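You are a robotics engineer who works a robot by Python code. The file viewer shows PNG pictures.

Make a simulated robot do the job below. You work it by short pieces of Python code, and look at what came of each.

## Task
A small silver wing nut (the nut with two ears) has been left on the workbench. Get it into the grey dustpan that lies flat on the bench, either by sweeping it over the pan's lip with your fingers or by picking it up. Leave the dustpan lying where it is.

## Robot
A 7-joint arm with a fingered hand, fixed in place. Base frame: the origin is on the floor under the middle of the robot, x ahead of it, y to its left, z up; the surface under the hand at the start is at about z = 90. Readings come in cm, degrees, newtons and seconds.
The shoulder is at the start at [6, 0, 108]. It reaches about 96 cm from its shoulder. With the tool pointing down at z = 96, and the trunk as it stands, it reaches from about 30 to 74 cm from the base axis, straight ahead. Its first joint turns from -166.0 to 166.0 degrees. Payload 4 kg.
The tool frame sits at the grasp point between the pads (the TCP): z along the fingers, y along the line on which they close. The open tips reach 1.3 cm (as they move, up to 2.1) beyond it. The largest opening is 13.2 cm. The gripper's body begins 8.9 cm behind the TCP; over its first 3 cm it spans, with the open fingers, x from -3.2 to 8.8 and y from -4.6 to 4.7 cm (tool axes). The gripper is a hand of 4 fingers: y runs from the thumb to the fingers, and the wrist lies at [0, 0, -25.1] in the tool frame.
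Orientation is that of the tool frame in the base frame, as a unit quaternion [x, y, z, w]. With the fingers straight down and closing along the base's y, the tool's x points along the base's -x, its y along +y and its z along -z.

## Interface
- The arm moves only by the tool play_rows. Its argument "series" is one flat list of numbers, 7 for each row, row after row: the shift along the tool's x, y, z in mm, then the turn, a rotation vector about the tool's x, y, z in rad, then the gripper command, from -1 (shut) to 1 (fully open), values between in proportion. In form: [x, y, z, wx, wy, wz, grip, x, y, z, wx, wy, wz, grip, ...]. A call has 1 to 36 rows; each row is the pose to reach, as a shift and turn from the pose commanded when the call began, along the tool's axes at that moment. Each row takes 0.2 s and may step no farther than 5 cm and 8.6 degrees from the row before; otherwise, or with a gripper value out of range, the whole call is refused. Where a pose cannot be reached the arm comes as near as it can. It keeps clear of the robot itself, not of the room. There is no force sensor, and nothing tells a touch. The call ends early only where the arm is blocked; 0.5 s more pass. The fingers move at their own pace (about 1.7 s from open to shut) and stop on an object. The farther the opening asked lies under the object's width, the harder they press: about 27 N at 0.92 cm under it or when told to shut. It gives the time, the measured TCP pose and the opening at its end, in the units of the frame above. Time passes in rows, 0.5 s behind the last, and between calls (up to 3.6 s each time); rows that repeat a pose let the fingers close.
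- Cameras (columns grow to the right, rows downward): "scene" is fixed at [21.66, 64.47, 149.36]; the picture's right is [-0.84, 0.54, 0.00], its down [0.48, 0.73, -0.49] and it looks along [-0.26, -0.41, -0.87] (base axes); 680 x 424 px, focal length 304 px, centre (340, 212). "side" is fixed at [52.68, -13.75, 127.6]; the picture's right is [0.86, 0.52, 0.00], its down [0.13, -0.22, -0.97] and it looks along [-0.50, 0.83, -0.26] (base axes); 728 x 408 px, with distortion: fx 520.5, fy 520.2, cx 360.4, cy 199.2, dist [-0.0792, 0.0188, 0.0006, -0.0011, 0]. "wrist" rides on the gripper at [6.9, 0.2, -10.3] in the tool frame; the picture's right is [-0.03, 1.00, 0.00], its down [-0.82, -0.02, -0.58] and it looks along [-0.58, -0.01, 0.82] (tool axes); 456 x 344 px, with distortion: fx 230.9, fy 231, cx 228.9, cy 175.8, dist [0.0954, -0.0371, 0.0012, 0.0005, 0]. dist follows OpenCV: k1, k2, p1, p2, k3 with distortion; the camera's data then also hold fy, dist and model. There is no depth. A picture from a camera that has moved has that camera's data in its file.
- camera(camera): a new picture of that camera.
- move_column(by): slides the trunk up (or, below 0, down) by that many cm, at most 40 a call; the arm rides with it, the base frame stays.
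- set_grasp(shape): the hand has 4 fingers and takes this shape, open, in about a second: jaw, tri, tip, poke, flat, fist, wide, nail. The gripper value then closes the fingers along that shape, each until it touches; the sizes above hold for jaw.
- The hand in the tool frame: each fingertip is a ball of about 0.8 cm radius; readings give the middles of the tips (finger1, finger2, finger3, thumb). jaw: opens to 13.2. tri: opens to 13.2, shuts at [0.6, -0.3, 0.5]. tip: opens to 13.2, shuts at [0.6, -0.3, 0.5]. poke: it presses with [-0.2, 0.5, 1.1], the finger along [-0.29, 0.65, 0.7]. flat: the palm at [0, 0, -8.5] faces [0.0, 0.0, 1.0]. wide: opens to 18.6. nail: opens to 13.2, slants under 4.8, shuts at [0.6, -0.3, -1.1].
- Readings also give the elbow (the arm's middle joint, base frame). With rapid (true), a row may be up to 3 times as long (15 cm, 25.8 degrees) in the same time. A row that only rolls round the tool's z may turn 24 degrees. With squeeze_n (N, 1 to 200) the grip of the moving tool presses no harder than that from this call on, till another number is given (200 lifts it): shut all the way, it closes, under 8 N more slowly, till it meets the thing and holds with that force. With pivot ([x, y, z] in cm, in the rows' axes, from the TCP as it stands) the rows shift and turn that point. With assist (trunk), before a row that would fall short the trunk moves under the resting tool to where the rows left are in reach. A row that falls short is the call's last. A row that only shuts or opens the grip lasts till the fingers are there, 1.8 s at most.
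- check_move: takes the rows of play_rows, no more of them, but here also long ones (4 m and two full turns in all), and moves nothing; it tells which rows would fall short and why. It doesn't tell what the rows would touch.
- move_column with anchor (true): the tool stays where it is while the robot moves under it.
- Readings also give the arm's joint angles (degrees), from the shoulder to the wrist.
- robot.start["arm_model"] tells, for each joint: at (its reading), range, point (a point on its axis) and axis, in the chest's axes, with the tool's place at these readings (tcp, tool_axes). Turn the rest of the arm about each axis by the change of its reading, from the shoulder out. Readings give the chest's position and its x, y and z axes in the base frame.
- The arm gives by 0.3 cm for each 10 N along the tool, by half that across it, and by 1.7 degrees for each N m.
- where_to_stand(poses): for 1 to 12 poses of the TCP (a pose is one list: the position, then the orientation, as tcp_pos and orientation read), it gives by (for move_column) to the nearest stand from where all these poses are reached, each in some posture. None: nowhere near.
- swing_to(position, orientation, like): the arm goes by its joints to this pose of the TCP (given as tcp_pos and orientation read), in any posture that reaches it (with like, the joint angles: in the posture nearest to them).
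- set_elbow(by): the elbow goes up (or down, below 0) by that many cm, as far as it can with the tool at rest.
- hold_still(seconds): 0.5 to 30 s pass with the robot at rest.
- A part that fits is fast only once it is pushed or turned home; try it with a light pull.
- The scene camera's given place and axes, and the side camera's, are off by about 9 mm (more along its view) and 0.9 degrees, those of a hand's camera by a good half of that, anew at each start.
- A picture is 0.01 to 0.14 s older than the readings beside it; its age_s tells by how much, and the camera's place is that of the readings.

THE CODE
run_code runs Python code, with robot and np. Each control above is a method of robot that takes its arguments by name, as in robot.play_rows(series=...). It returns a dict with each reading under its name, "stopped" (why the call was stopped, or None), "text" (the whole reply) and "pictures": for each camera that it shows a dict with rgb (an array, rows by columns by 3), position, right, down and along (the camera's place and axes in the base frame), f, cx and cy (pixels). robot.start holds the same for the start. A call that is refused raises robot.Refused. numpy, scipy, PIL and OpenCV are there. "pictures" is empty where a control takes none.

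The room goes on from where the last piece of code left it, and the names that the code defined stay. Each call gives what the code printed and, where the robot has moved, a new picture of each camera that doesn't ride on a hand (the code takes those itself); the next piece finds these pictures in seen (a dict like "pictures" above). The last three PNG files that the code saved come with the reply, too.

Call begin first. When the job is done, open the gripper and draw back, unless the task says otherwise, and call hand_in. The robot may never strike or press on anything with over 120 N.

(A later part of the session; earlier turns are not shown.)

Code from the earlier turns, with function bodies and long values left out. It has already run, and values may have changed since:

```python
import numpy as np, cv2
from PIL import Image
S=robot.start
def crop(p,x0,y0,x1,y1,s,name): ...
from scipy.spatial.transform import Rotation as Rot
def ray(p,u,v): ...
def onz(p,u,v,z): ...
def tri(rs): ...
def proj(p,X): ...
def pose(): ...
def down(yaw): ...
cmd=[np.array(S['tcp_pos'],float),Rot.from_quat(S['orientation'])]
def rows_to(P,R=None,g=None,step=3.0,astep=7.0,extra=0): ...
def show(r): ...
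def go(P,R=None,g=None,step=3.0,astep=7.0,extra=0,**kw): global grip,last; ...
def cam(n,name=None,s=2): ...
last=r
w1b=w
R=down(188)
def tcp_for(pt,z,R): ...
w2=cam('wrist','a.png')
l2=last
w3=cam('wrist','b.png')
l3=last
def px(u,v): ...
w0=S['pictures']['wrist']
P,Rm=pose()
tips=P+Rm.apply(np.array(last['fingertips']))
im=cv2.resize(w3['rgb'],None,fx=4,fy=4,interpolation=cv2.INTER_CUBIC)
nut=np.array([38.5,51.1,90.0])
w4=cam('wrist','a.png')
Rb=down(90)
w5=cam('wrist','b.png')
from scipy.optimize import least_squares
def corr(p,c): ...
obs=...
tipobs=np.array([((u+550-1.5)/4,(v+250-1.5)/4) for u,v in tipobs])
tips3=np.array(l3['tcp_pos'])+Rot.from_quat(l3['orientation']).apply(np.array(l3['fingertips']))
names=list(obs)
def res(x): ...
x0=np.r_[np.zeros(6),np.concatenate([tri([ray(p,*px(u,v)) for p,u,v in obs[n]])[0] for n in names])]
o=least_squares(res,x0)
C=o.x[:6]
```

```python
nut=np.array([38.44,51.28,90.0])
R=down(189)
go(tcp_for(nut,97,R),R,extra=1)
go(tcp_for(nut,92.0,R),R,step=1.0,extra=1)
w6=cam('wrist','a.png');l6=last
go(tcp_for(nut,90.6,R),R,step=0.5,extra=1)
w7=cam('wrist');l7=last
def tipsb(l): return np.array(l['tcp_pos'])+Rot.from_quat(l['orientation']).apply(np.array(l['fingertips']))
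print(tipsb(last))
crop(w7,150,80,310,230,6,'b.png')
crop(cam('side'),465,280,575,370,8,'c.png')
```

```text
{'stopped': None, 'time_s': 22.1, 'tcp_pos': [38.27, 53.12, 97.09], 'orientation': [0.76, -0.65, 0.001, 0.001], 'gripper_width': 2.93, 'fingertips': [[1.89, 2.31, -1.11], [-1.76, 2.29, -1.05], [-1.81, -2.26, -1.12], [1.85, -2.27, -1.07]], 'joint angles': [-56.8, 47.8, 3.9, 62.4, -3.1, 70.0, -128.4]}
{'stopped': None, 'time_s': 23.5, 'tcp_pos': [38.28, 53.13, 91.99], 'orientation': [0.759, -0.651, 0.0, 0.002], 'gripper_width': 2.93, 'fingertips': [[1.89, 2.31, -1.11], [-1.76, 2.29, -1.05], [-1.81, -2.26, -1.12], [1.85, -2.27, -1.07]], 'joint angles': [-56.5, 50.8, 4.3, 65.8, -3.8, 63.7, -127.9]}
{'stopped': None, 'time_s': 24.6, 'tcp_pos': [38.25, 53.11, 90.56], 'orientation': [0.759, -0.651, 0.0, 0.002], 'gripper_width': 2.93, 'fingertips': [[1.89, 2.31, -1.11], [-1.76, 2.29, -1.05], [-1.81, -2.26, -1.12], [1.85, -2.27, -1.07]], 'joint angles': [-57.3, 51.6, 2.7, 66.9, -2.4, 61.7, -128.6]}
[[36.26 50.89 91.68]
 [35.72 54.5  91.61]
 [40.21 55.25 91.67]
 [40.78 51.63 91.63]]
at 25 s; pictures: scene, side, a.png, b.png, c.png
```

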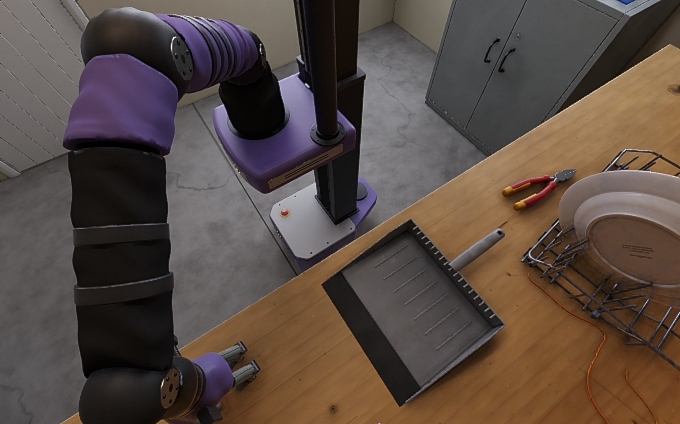

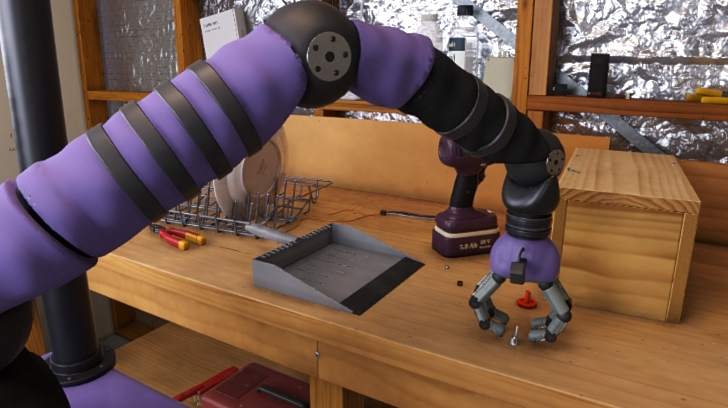

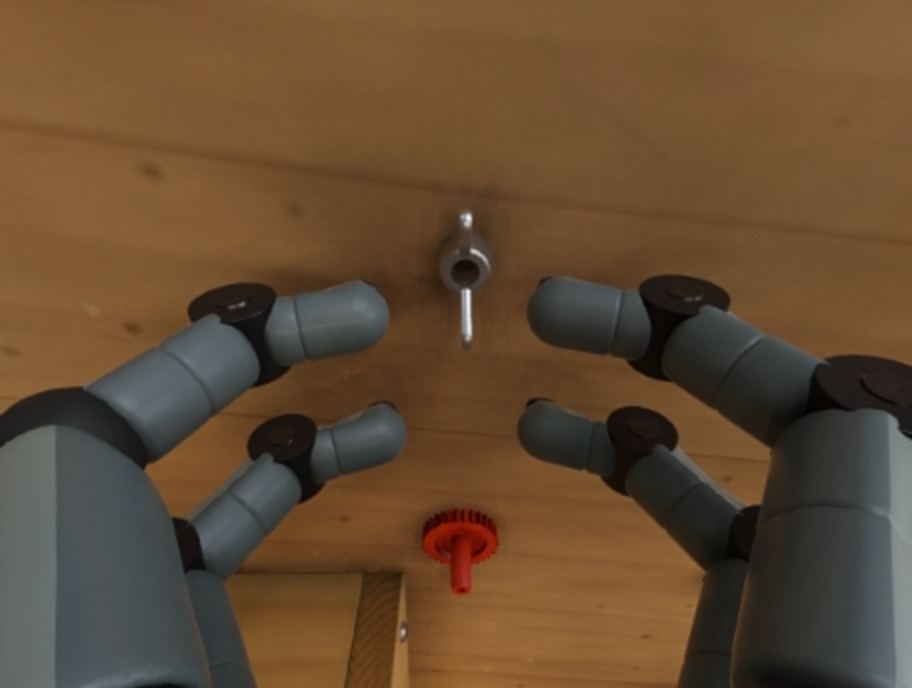

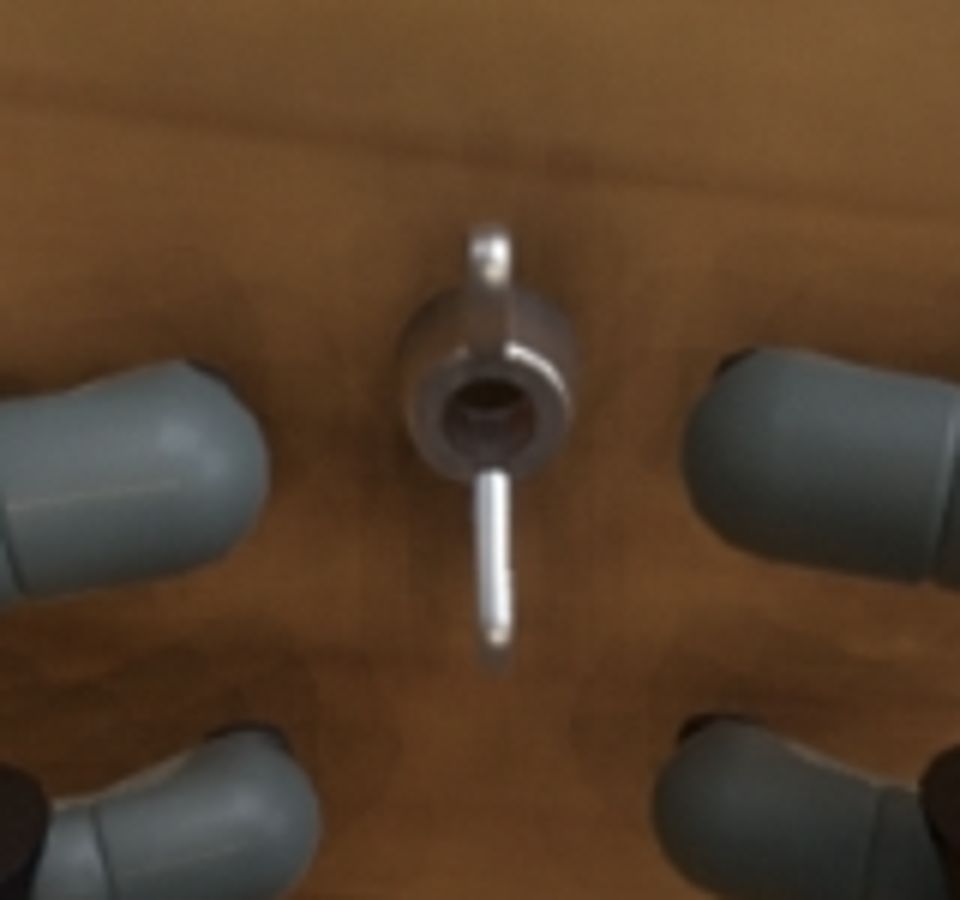

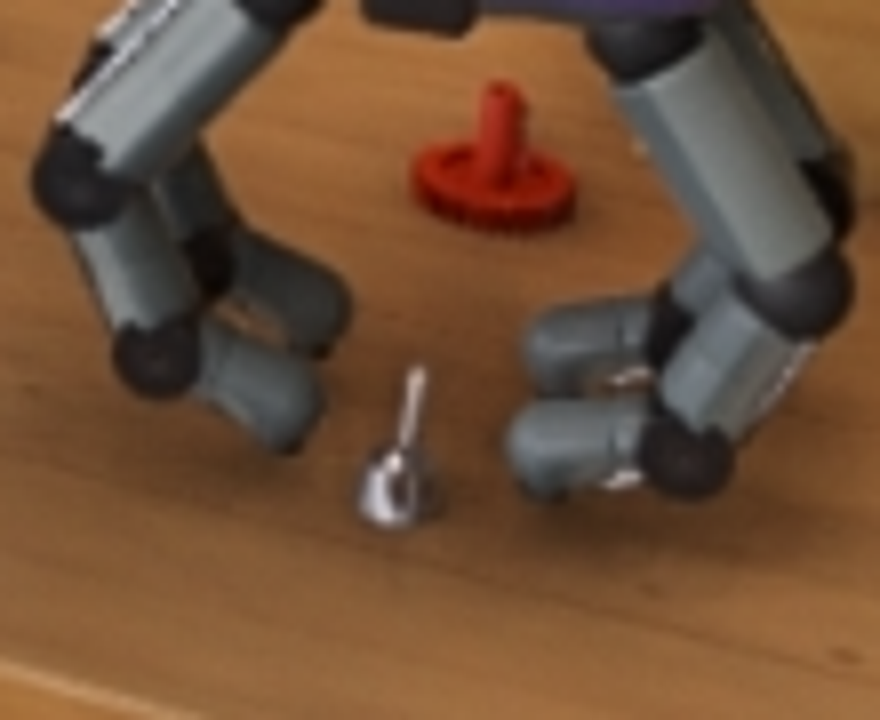

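```python
q=corr(w7,C)
for z in (89.6,90): print('base',onz(q,231.2,141.6,z),'top',onz(q,231.2,148.2,z+1))
ws=[]
for z in (90.2,89.9,89.65):
    go(tcp_for(nut,z,R)+[-0.08,0,0],R,step=0.3,extra=1)
    w=cam('wrist');ws.append((w,last));print(tipsb(last))
Image.fromarray(np.vstack([cv2.resize(w['rgb'][110:190,150:310],None,fx=5,fy=5,interpolation=cv2.INTER_CUBIC) for w,l in ws])).save('b.png')
crop(cam('side'),465,280,575,370,8,'c.png')
```

```text
base [38.4  51.24 89.6 ] top [38.44 51.07 90.6 ]
base [38.44 51.04 90.  ] top [38.48 50.85 91.  ]
{'stopped': None, 'time_s': 25.3, 'tcp_pos': [38.14, 53.07, 90.3], 'orientation': [0.759, -0.651, 0.0, 0.001], 'gripper_width': 2.93, 'fingertips': [[1.89, 2.31, -1.11], [-1.76, 2.29, -1.05], [-1.81, -2.26, -1.12], [1.85, -2.27, -1.07]], 'joint angles': [-57.4, 51.7, 2.7, 67.3, -2.5, 61.2, -128.4]}
[[36.15 50.85 91.42]
 [35.61 54.46 91.35]
 [40.1  55.2  91.41]
 [40.67 51.59 91.37]]
{'stopped': None, 'time_s': 25.8, 'tcp_pos': [38.15, 53.1, 89.81], 'orientation': [0.759, -0.651, 0.0, 0.001], 'gripper_width': 2.93, 'fingertips': [[1.89, 2.31, -1.11], [-1.76, 2.29, -1.05], [-1.81, -2.26, -1.12], [1.85, -2.27, -1.07]], 'joint angles': [-57.4, 52.0, 2.8, 67.3, -2.6, 60.8, -128.4]}
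[[36.16 50.88 90.93]
 [35.62 54.49 90.86]
 [40.11 55.23 90.92]
 [40.68 51.62 90.88]]
{'stopped': None, 'time_s': 26.3, 'tcp_pos': [38.11, 53.05, 89.8], 'orientation': [0.759, -0.651, 0.0, 0.001], 'gripper_width': 2.93, 'fingertips': [[1.89, 2.31, -1.11], [-1.76, 2.29, -1.05], [-1.81, -2.26, -1.12], [1.85, -2.27, -1.07]], 'joint angles': [-57.4, 52.2, 2.8, 67.3, -2.6, 60.7, -128.4]}
[[36.12 50.83 90.92]
 [35.58 54.44 90.85]
 [40.07 55.18 90.91]
 [40.64 51.57 90.87]]
at 26 s; pictures: scene, side, b.png, c.png
```

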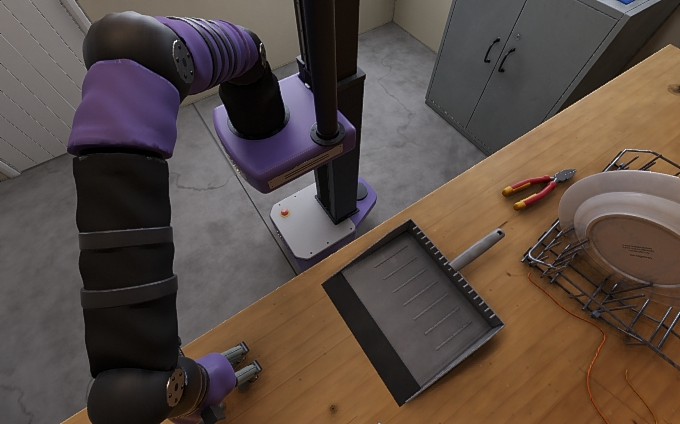

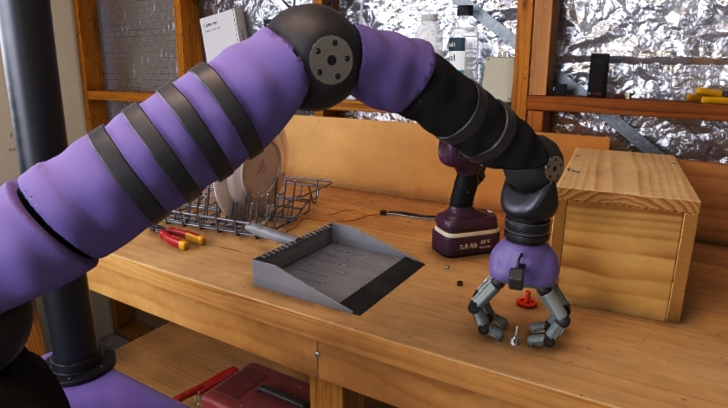

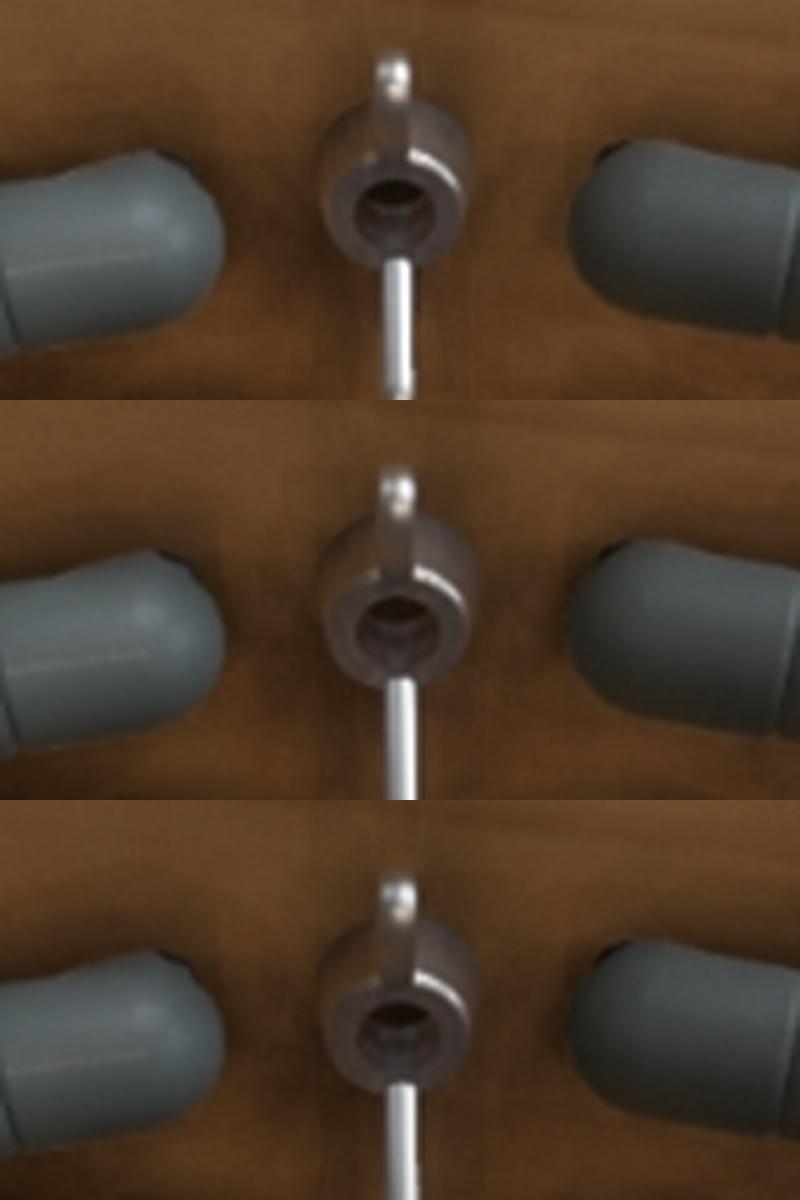

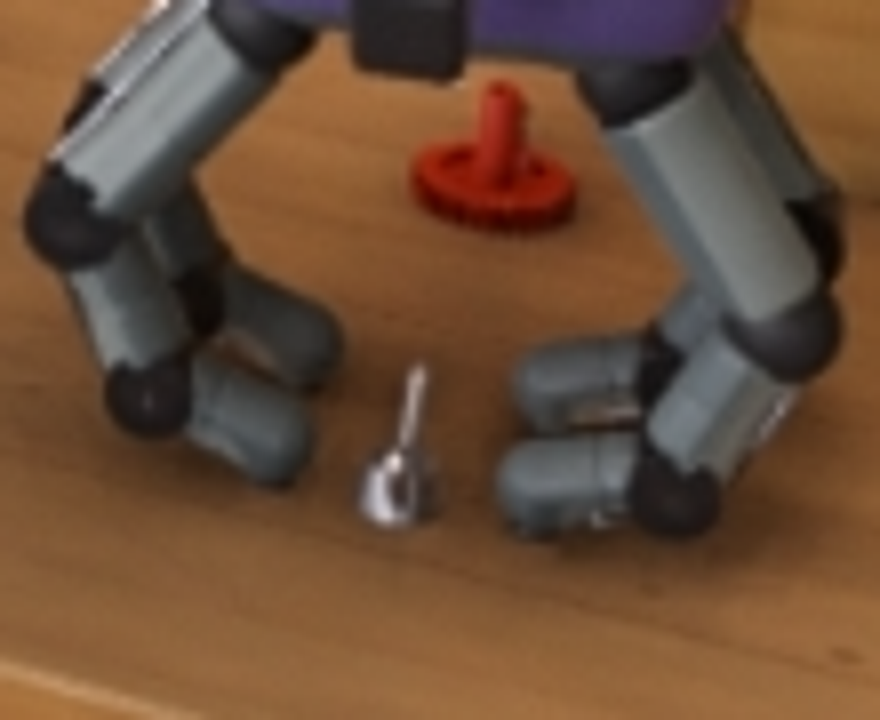

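```python
p=cmd[0].copy();p[2]=90.1;go(p,R)
p=p+R.apply([0.22,0,0]);go(p,R,extra=1)
p[2]=89.72;go(p,R,extra=1)
w=cam('wrist');crop(w,150,100,310,230,6,'b.png')
```

```text
{'stopped': None, 'time_s': 26.8, 'tcp_pos': [38.17, 53.17, 90.21], 'orientation': [0.759, -0.651, 0.0, 0.001], 'gripper_width': 2.93, 'fingertips': [[1.89, 2.31, -1.11], [-1.76, 2.29, -1.05], [-1.81, -2.26, -1.12], [1.85, -2.27, -1.07]], 'joint angles': [-57.3, 51.9, 2.9, 67.1, -2.6, 61.1, -128.4]}
{'stopped': None, 'time_s': 27.3, 'tcp_pos': [38.09, 52.87, 89.96], 'orientation': [0.759, -0.651, 0.0, 0.001], 'gripper_width': 2.93, 'fingertips': [[1.89, 2.31, -1.11], [-1.76, 2.29, -1.05], [-1.81, -2.26, -1.12], [1.85, -2.27, -1.07]], 'joint angles': [-57.2, 51.6, 2.9, 67.8, -2.6, 60.8, -128.4]}
{'stopped': None, 'time_s': 27.8, 'tcp_pos': [38.17, 52.79, 89.69], 'orientation': [0.759, -0.651, 0.0, 0.002], 'gripper_width': 2.93, 'fingertips': [[1.89, 2.31, -1.11], [-1.76, 2.29, -1.05], [-1.81, -2.26, -1.12], [1.85, -2.27, -1.07]], 'joint angles': [-57.1, 51.7, 2.9, 68.1, -2.7, 60.3, -128.5]}
at 28 s; pictures: scene, side, b.png
```

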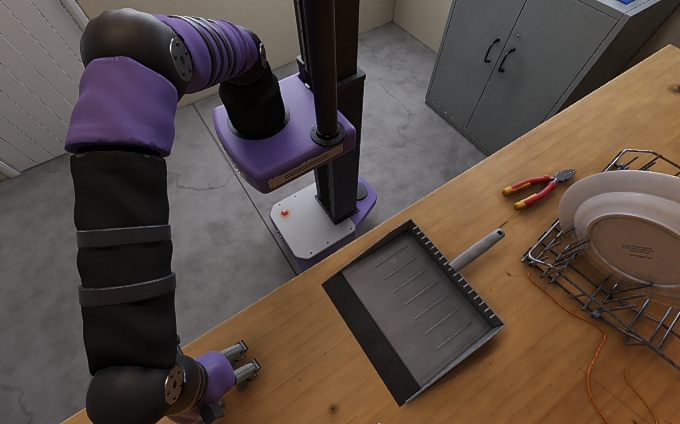

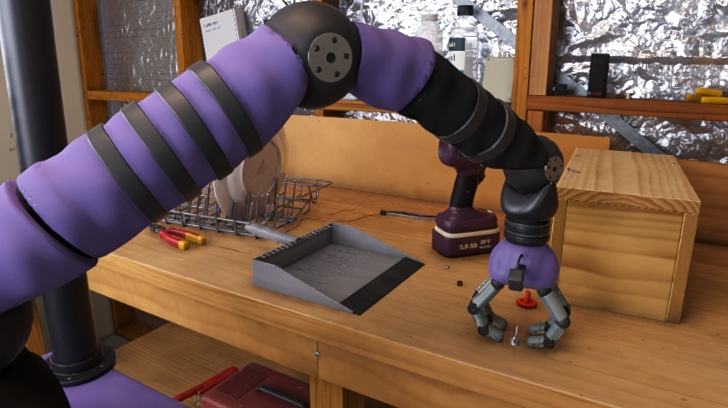

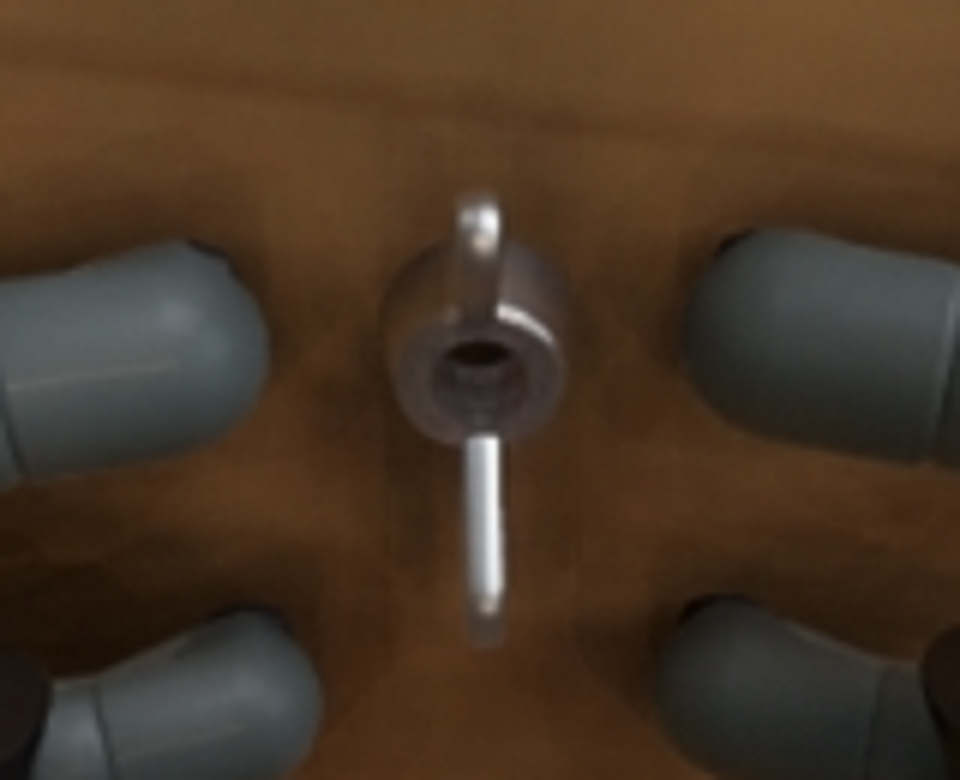

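```python
p=cmd[0].copy();p[2]=90.05;go(p,R)
p=p+R.apply([-0.18,0,0]);go(p,R,extra=1)
p[2]=89.72;go(p,R,extra=1)
w=cam('wrist');crop(w,150,100,310,230,6,'a.png')
go(p,R,g=-1,extra=3,squeeze_n=5)
w=cam('wrist');crop(w,150,100,310,230,6,'b.png')
crop(cam('side'),465,280,575,370,8,'c.png')
```

```text
{'stopped': None, 'time_s': 28.5, 'tcp_pos': [38.25, 52.81, 90.09], 'orientation': [0.759, -0.651, 0.0, 0.001], 'gripper_width': 2.93, 'fingertips': [[1.89, 2.31, -1.11], [-1.76, 2.29, -1.05], [-1.81, -2.26, -1.12], [1.85, -2.27, -1.07]], 'joint angles': [-57.1, 51.5, 3.0, 67.9, -2.7, 60.7, -128.5]}
{'stopped': None, 'time_s': 28.9, 'tcp_pos': [38.17, 52.96, 89.93], 'orientation': [0.759, -0.651, 0.0, 0.001], 'gripper_width': 2.93, 'fingertips': [[1.89, 2.31, -1.11], [-1.76, 2.29, -1.05], [-1.81, -2.26, -1.12], [1.85, -2.27, -1.07]], 'joint angles': [-57.2, 51.8, 3.0, 67.5, -2.7, 60.9, -128.4]}
{'stopped': None, 'time_s': 29.4, 'tcp_pos': [38.31, 52.95, 89.69], 'orientation': [0.759, -0.651, 0.0, 0.001], 'gripper_width': 2.93, 'fingertips': [[1.89, 2.31, -1.11], [-1.76, 2.29, -1.05], [-1.81, -2.26, -1.12], [1.85, -2.27, -1.07]], 'joint angles': [-57.1, 52.0, 3.0, 67.5, -2.8, 60.6, -128.4]}
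{'stopped': None, 'time_s': 30.7, 'tcp_pos': [38.32, 52.94, 89.69], 'orientation': [0.759, -0.651, 0.0, 0.001], 'gripper_width': 0.68, 'fingertips': [[1.79, 1.18, -1.1], [-1.78, 0.67, -1.1], [-1.82, -0.77, -1.16], [1.85, -1.41, -1.1]], 'joint angles': [-57.2, 52.0, 3.0, 67.5, -2.8, 60.6, -128.4]}
at 31 s; pictures: scene, side, a.png, b.png, c.png
```

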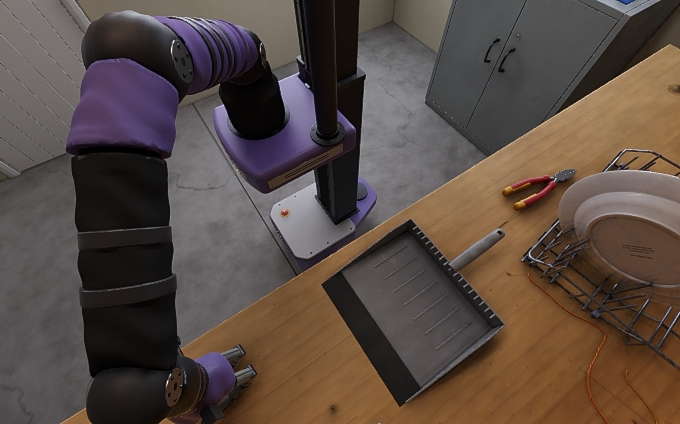

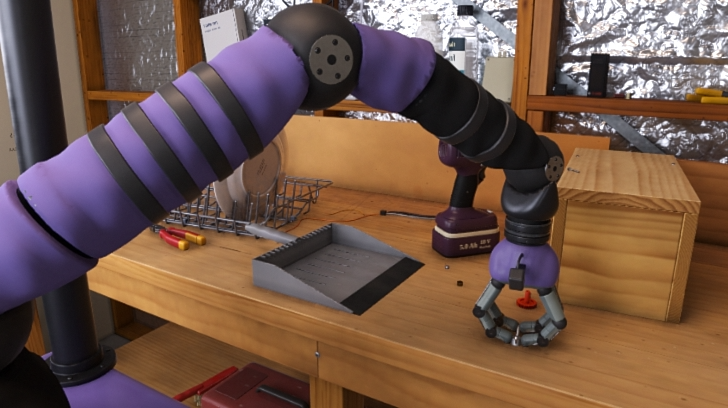

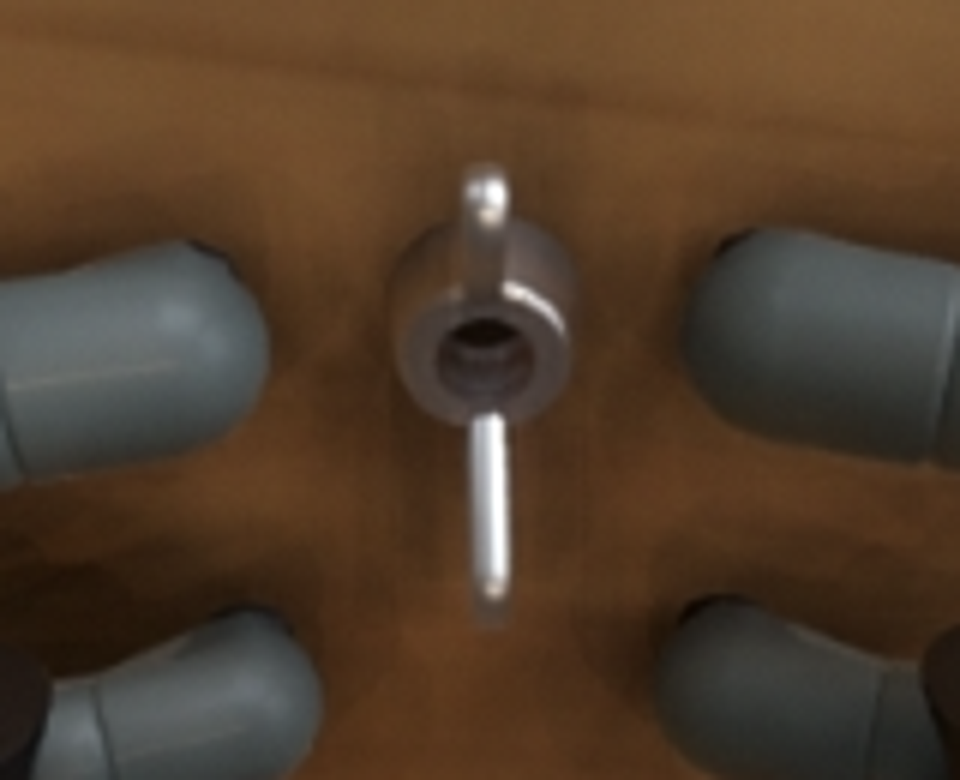

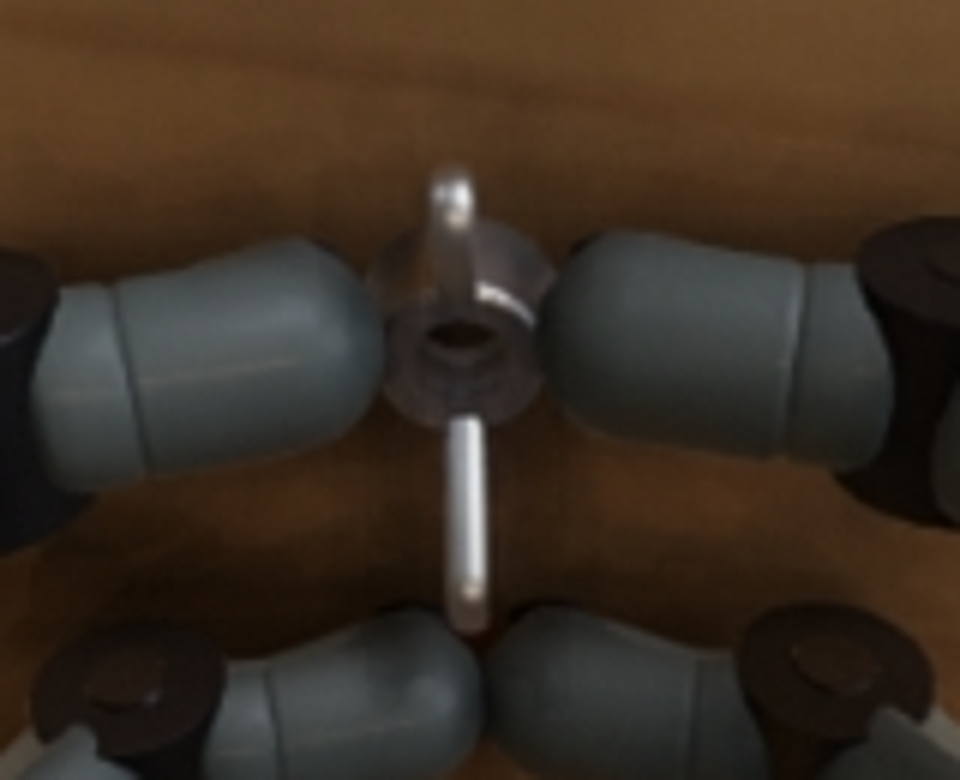

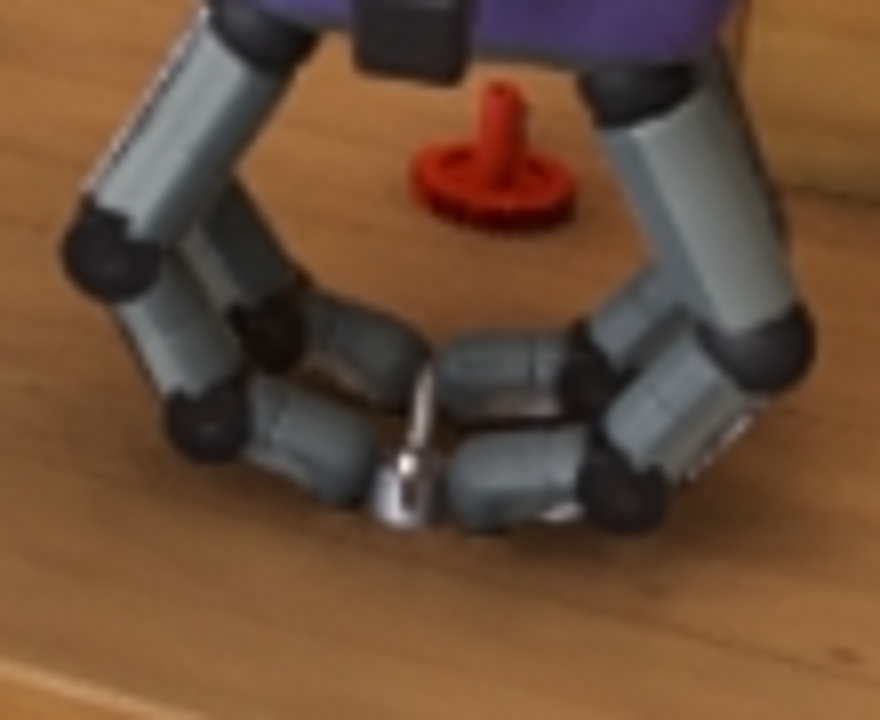

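```python
p=cmd[0].copy();p[2]=92.2;go(p,R,step=0.5,extra=2)
w=cam('wrist');crop(w,150,100,310,230,6,'b.png')
crop(cam('side'),465,280,575,370,8,'c.png')
```

```text
{'stopped': None, 'time_s': 32.3, 'tcp_pos': [38.18, 53.12, 92.1], 'orientation': [0.759, -0.651, 0.0, 0.001], 'gripper_width': 0.45, 'fingertips': [[1.81, 1.16, -1.11], [-1.8, 0.68, -1.26], [-1.86, -0.69, -1.19], [1.85, -1.35, -1.1]], 'joint angles': [-57.0, 50.5, 3.4, 66.1, -3.0, 63.6, -128.2]}
at 32 s; pictures: scene, side, b.png, c.png
```

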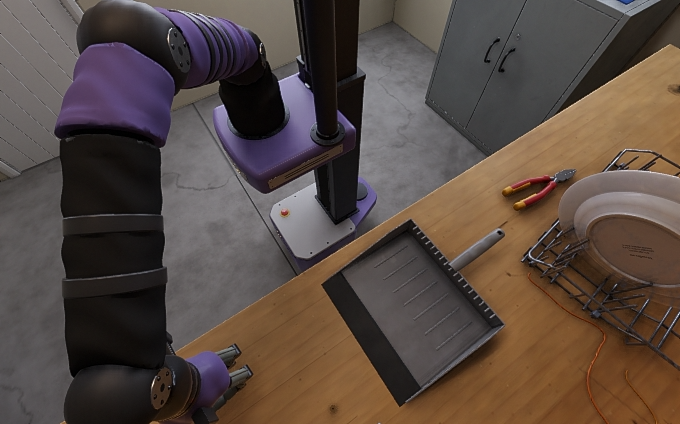

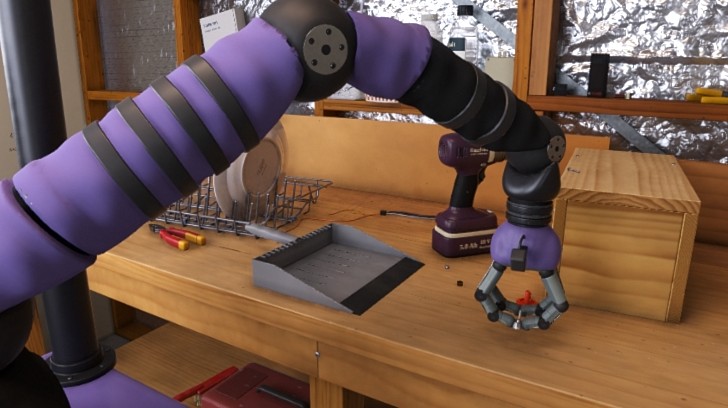

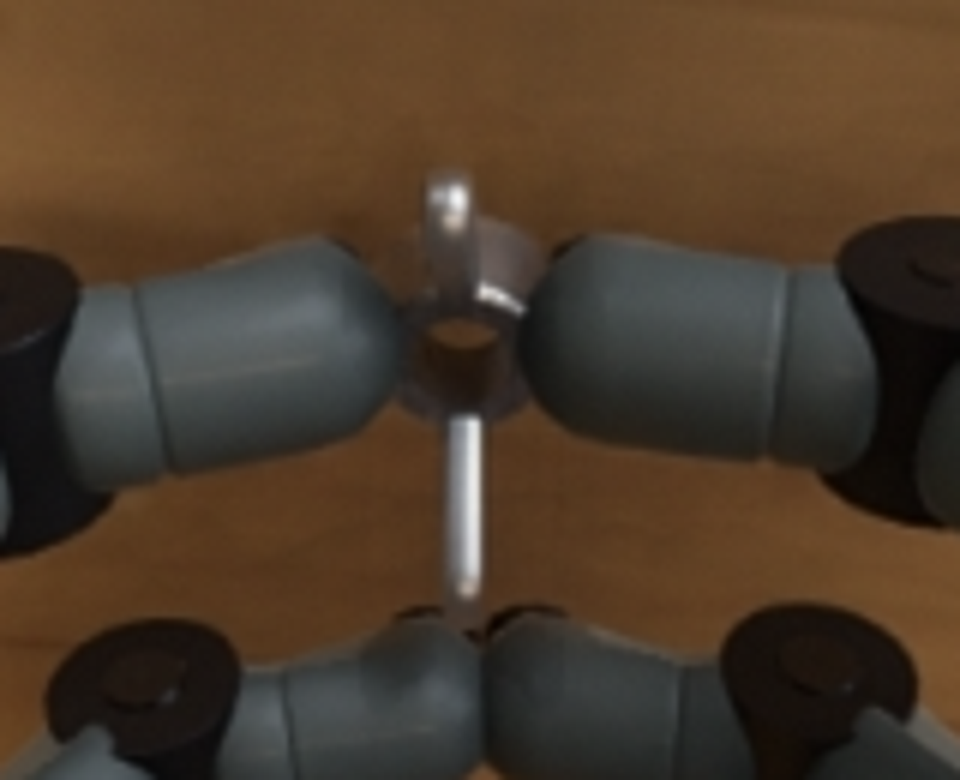

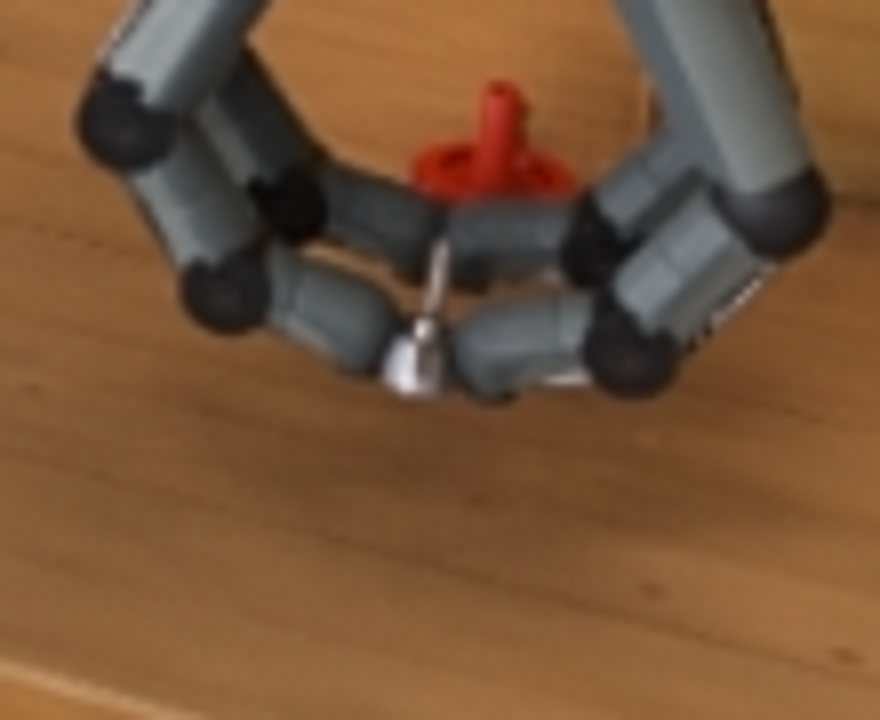

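```python
go([38.15,53.05,94],R,step=0.6)
go([28,54.5,94],R,step=1.2)
go([20,61,94],R,step=1.2)
w=cam('wrist','a.png')
print(last['fingertips'])
```

```text
{'stopped': None, 'time_s': 33.6, 'tcp_pos': [38.27, 53.13, 93.92], 'orientation': [0.759, -0.651, 0.0, 0.001], 'gripper_width': 0.45, 'fingertips': [[1.81, 1.16, -1.11], [-1.8, 0.68, -1.26], [-1.86, -0.69, -1.19], [1.85, -1.35, -1.1]], 'joint angles': [-56.8, 49.4, 3.6, 65.0, -3.1, 65.7, -128.3]}
{'stopped': None, 'time_s': 35.9, 'tcp_pos': [27.94, 54.52, 94.01], 'orientation': [0.759, -0.651, 0.0, 0.001], 'gripper_width': 0.17, 'fingertips': [[1.79, 0.53, -1.25], [-1.79, 0.58, -1.05], [-1.87, -0.71, -1.06], [1.83, -0.87, -1.28]], 'joint angles': [-66.0, 43.7, 3.5, 75.8, -2.9, 60.6, -118.7]}
{'stopped': None, 'time_s': 38.3, 'tcp_pos': [20.07, 60.93, 93.97], 'orientation': [0.759, -0.651, 0.0, 0.001], 'gripper_width': 0.03, 'fingertips': [[1.8, 0.43, -1.12], [-1.78, 0.54, -0.96], [-1.84, -0.6, -1.01], [1.83, -0.64, -1.09]], 'joint angles': [-74.7, 50.3, 4.6, 63.1, -3.9, 66.9, -109.5]}
[[1.8, 0.43, -1.12], [-1.78, 0.54, -0.96], [-1.84, -0.6, -1.01], [1.83, -0.64, -1.09]]
at 38 s; pictures: scene, side, a.png
```

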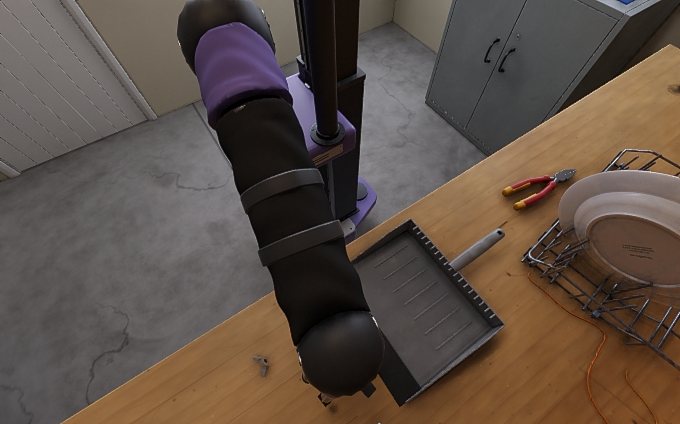

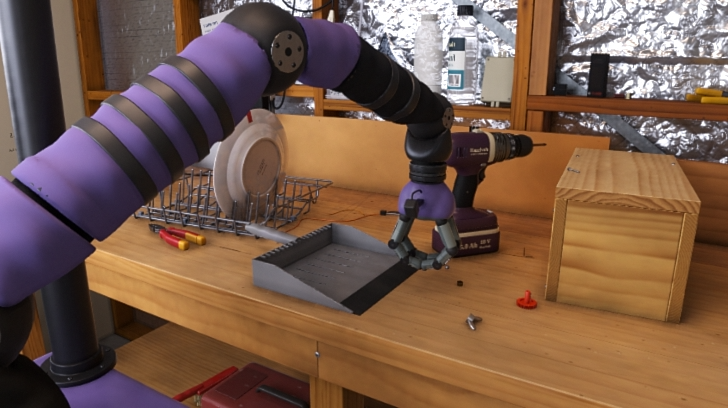

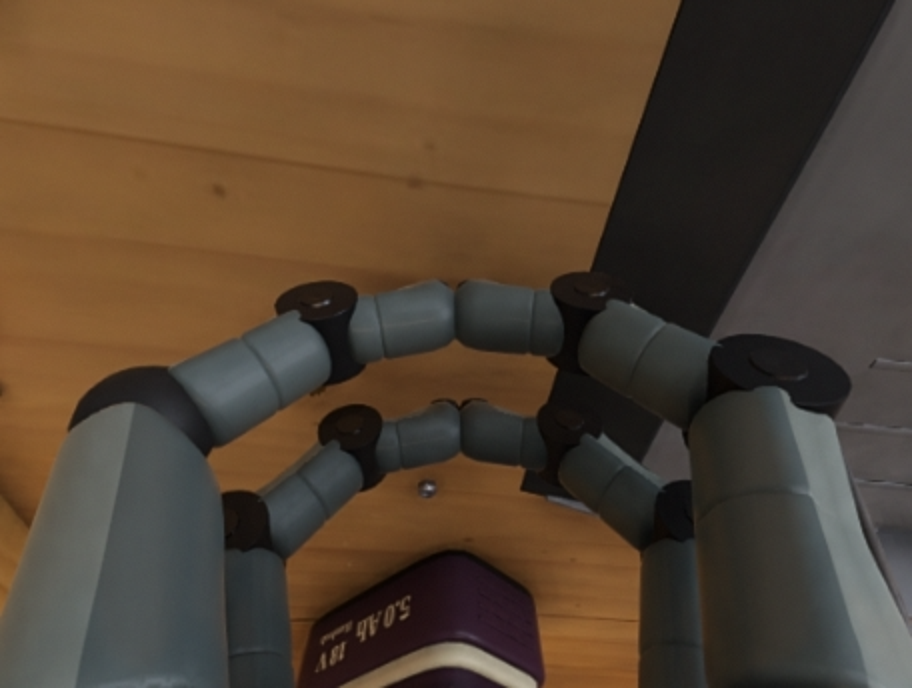

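```python
crop(seen['scene'],232,340,292,390,12,'b.png')
X,e=tri([ray(seen['scene'],262,365),ray(seen['side'],473,321)]);print(X,e)
go([20,60,99],R,g=-0.5,step=2)
nut=np.array([X[0]+0.3,X[1]-1.5,90])
go(tcp_for(nut,98,R),R,extra=1)
wa=cam('wrist','a.png');la=last
crop(cam('side'),443,296,503,346,12,'c.png')
```

```text
[31.24 54.87 90.34] [0.44, 0.44]
{'stopped': None, 'time_s': 39.3, 'tcp_pos': [20.13, 60.05, 99.01], 'orientation': [0.758, -0.652, 0.0, 0.001], 'gripper_width': 3.07, 'fingertips': [[1.81, 2.43, -1.13], [-1.85, 2.39, -1.15], [-1.71, -2.5, -1.08], [1.87, -2.44, -1.07]], 'joint angles': [-75.1, 46.0, 3.3, 62.4, -2.5, 71.7, -110.6]}
{'stopped': None, 'time_s': 40.9, 'tcp_pos': [31.66, 54.99, 97.98], 'orientation': [0.758, -0.652, 0.0, 0.002], 'gripper_width': 3.32, 'fingertips': [[1.81, 2.43, -1.13], [-1.8, 2.49, -1.05], [-1.71, -2.5, -1.08], [1.77, -2.5, -1.04]], 'joint angles': [-62.8, 44.6, 4.2, 66.8, -3.1, 68.8, -121.8]}
at 41 s; pictures: scene, side, b.png, a.png, c.png
```

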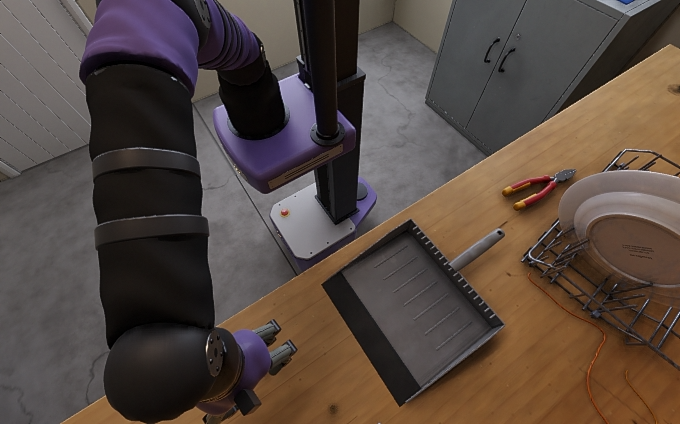

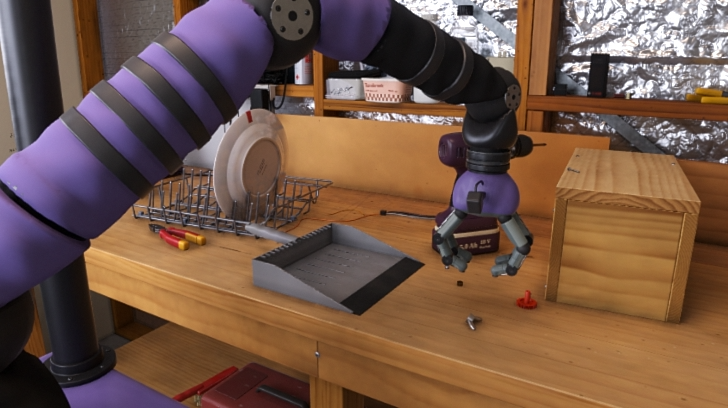

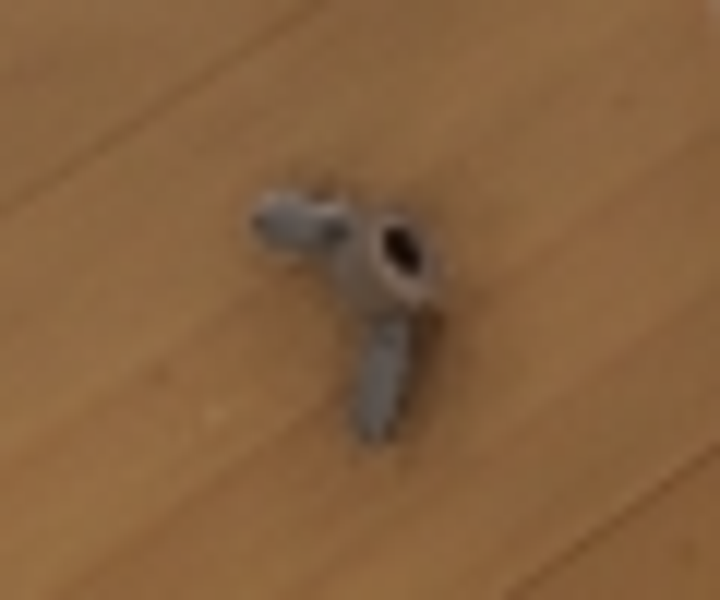

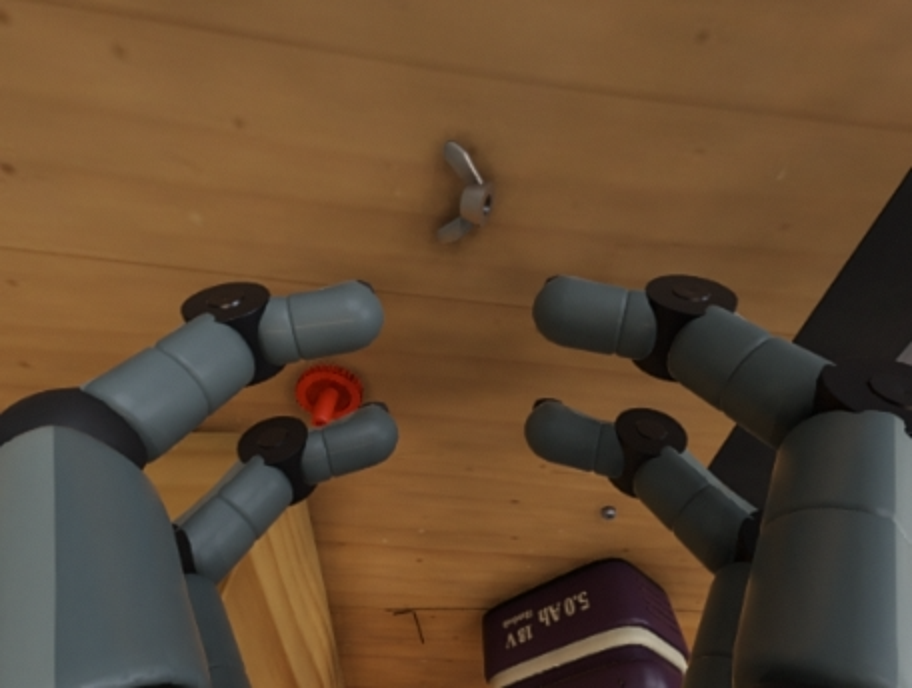

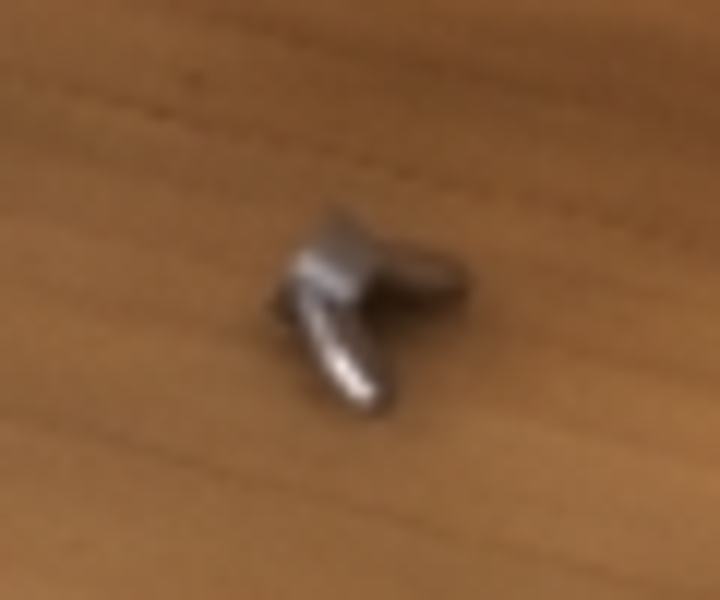

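```python
q=corr(wa,C)
e1=onz(q,*px(451,146),90.2);e2=onz(q,*px(441,237),90.2);b=onz(q,*px(475,204),90.7)
d=e2-e1;print(e1,e2,b,np.degrees(np.arctan2(d[1],d[0])))
yaw=np.degrees(np.arctan2(d[1],d[0]))+90
R=down(yaw);nut=b.copy()
go(tcp_for(nut,92.5,R),R,step=1.5,extra=1)
wb=cam('wrist');lb=last;crop(wb,150,80,310,230,6,'a.png')
crop(cam('side'),420,270,530,350,8,'c.png')
```

```text
[32.44 51.61 90.2 ] [32.41 54.94 90.2 ] [31.33 53.32 90.7 ] 90.47498837462005
{'stopped': None, 'time_s': 42.1, 'tcp_pos': [31.4, 55.13, 92.54], 'orientation': [0.711, -0.704, 0.002, 0.002], 'gripper_width': 3.32, 'fingertips': [[1.81, 2.43, -1.13], [-1.8, 2.49, -1.05], [-1.71, -2.5, -1.08], [1.77, -2.5, -1.04]], 'joint angles': [-64.6, 47.9, 1.3, 70.5, -1.2, 61.8, -114.5]}
at 42 s; pictures: scene, side, a.png, c.png
```

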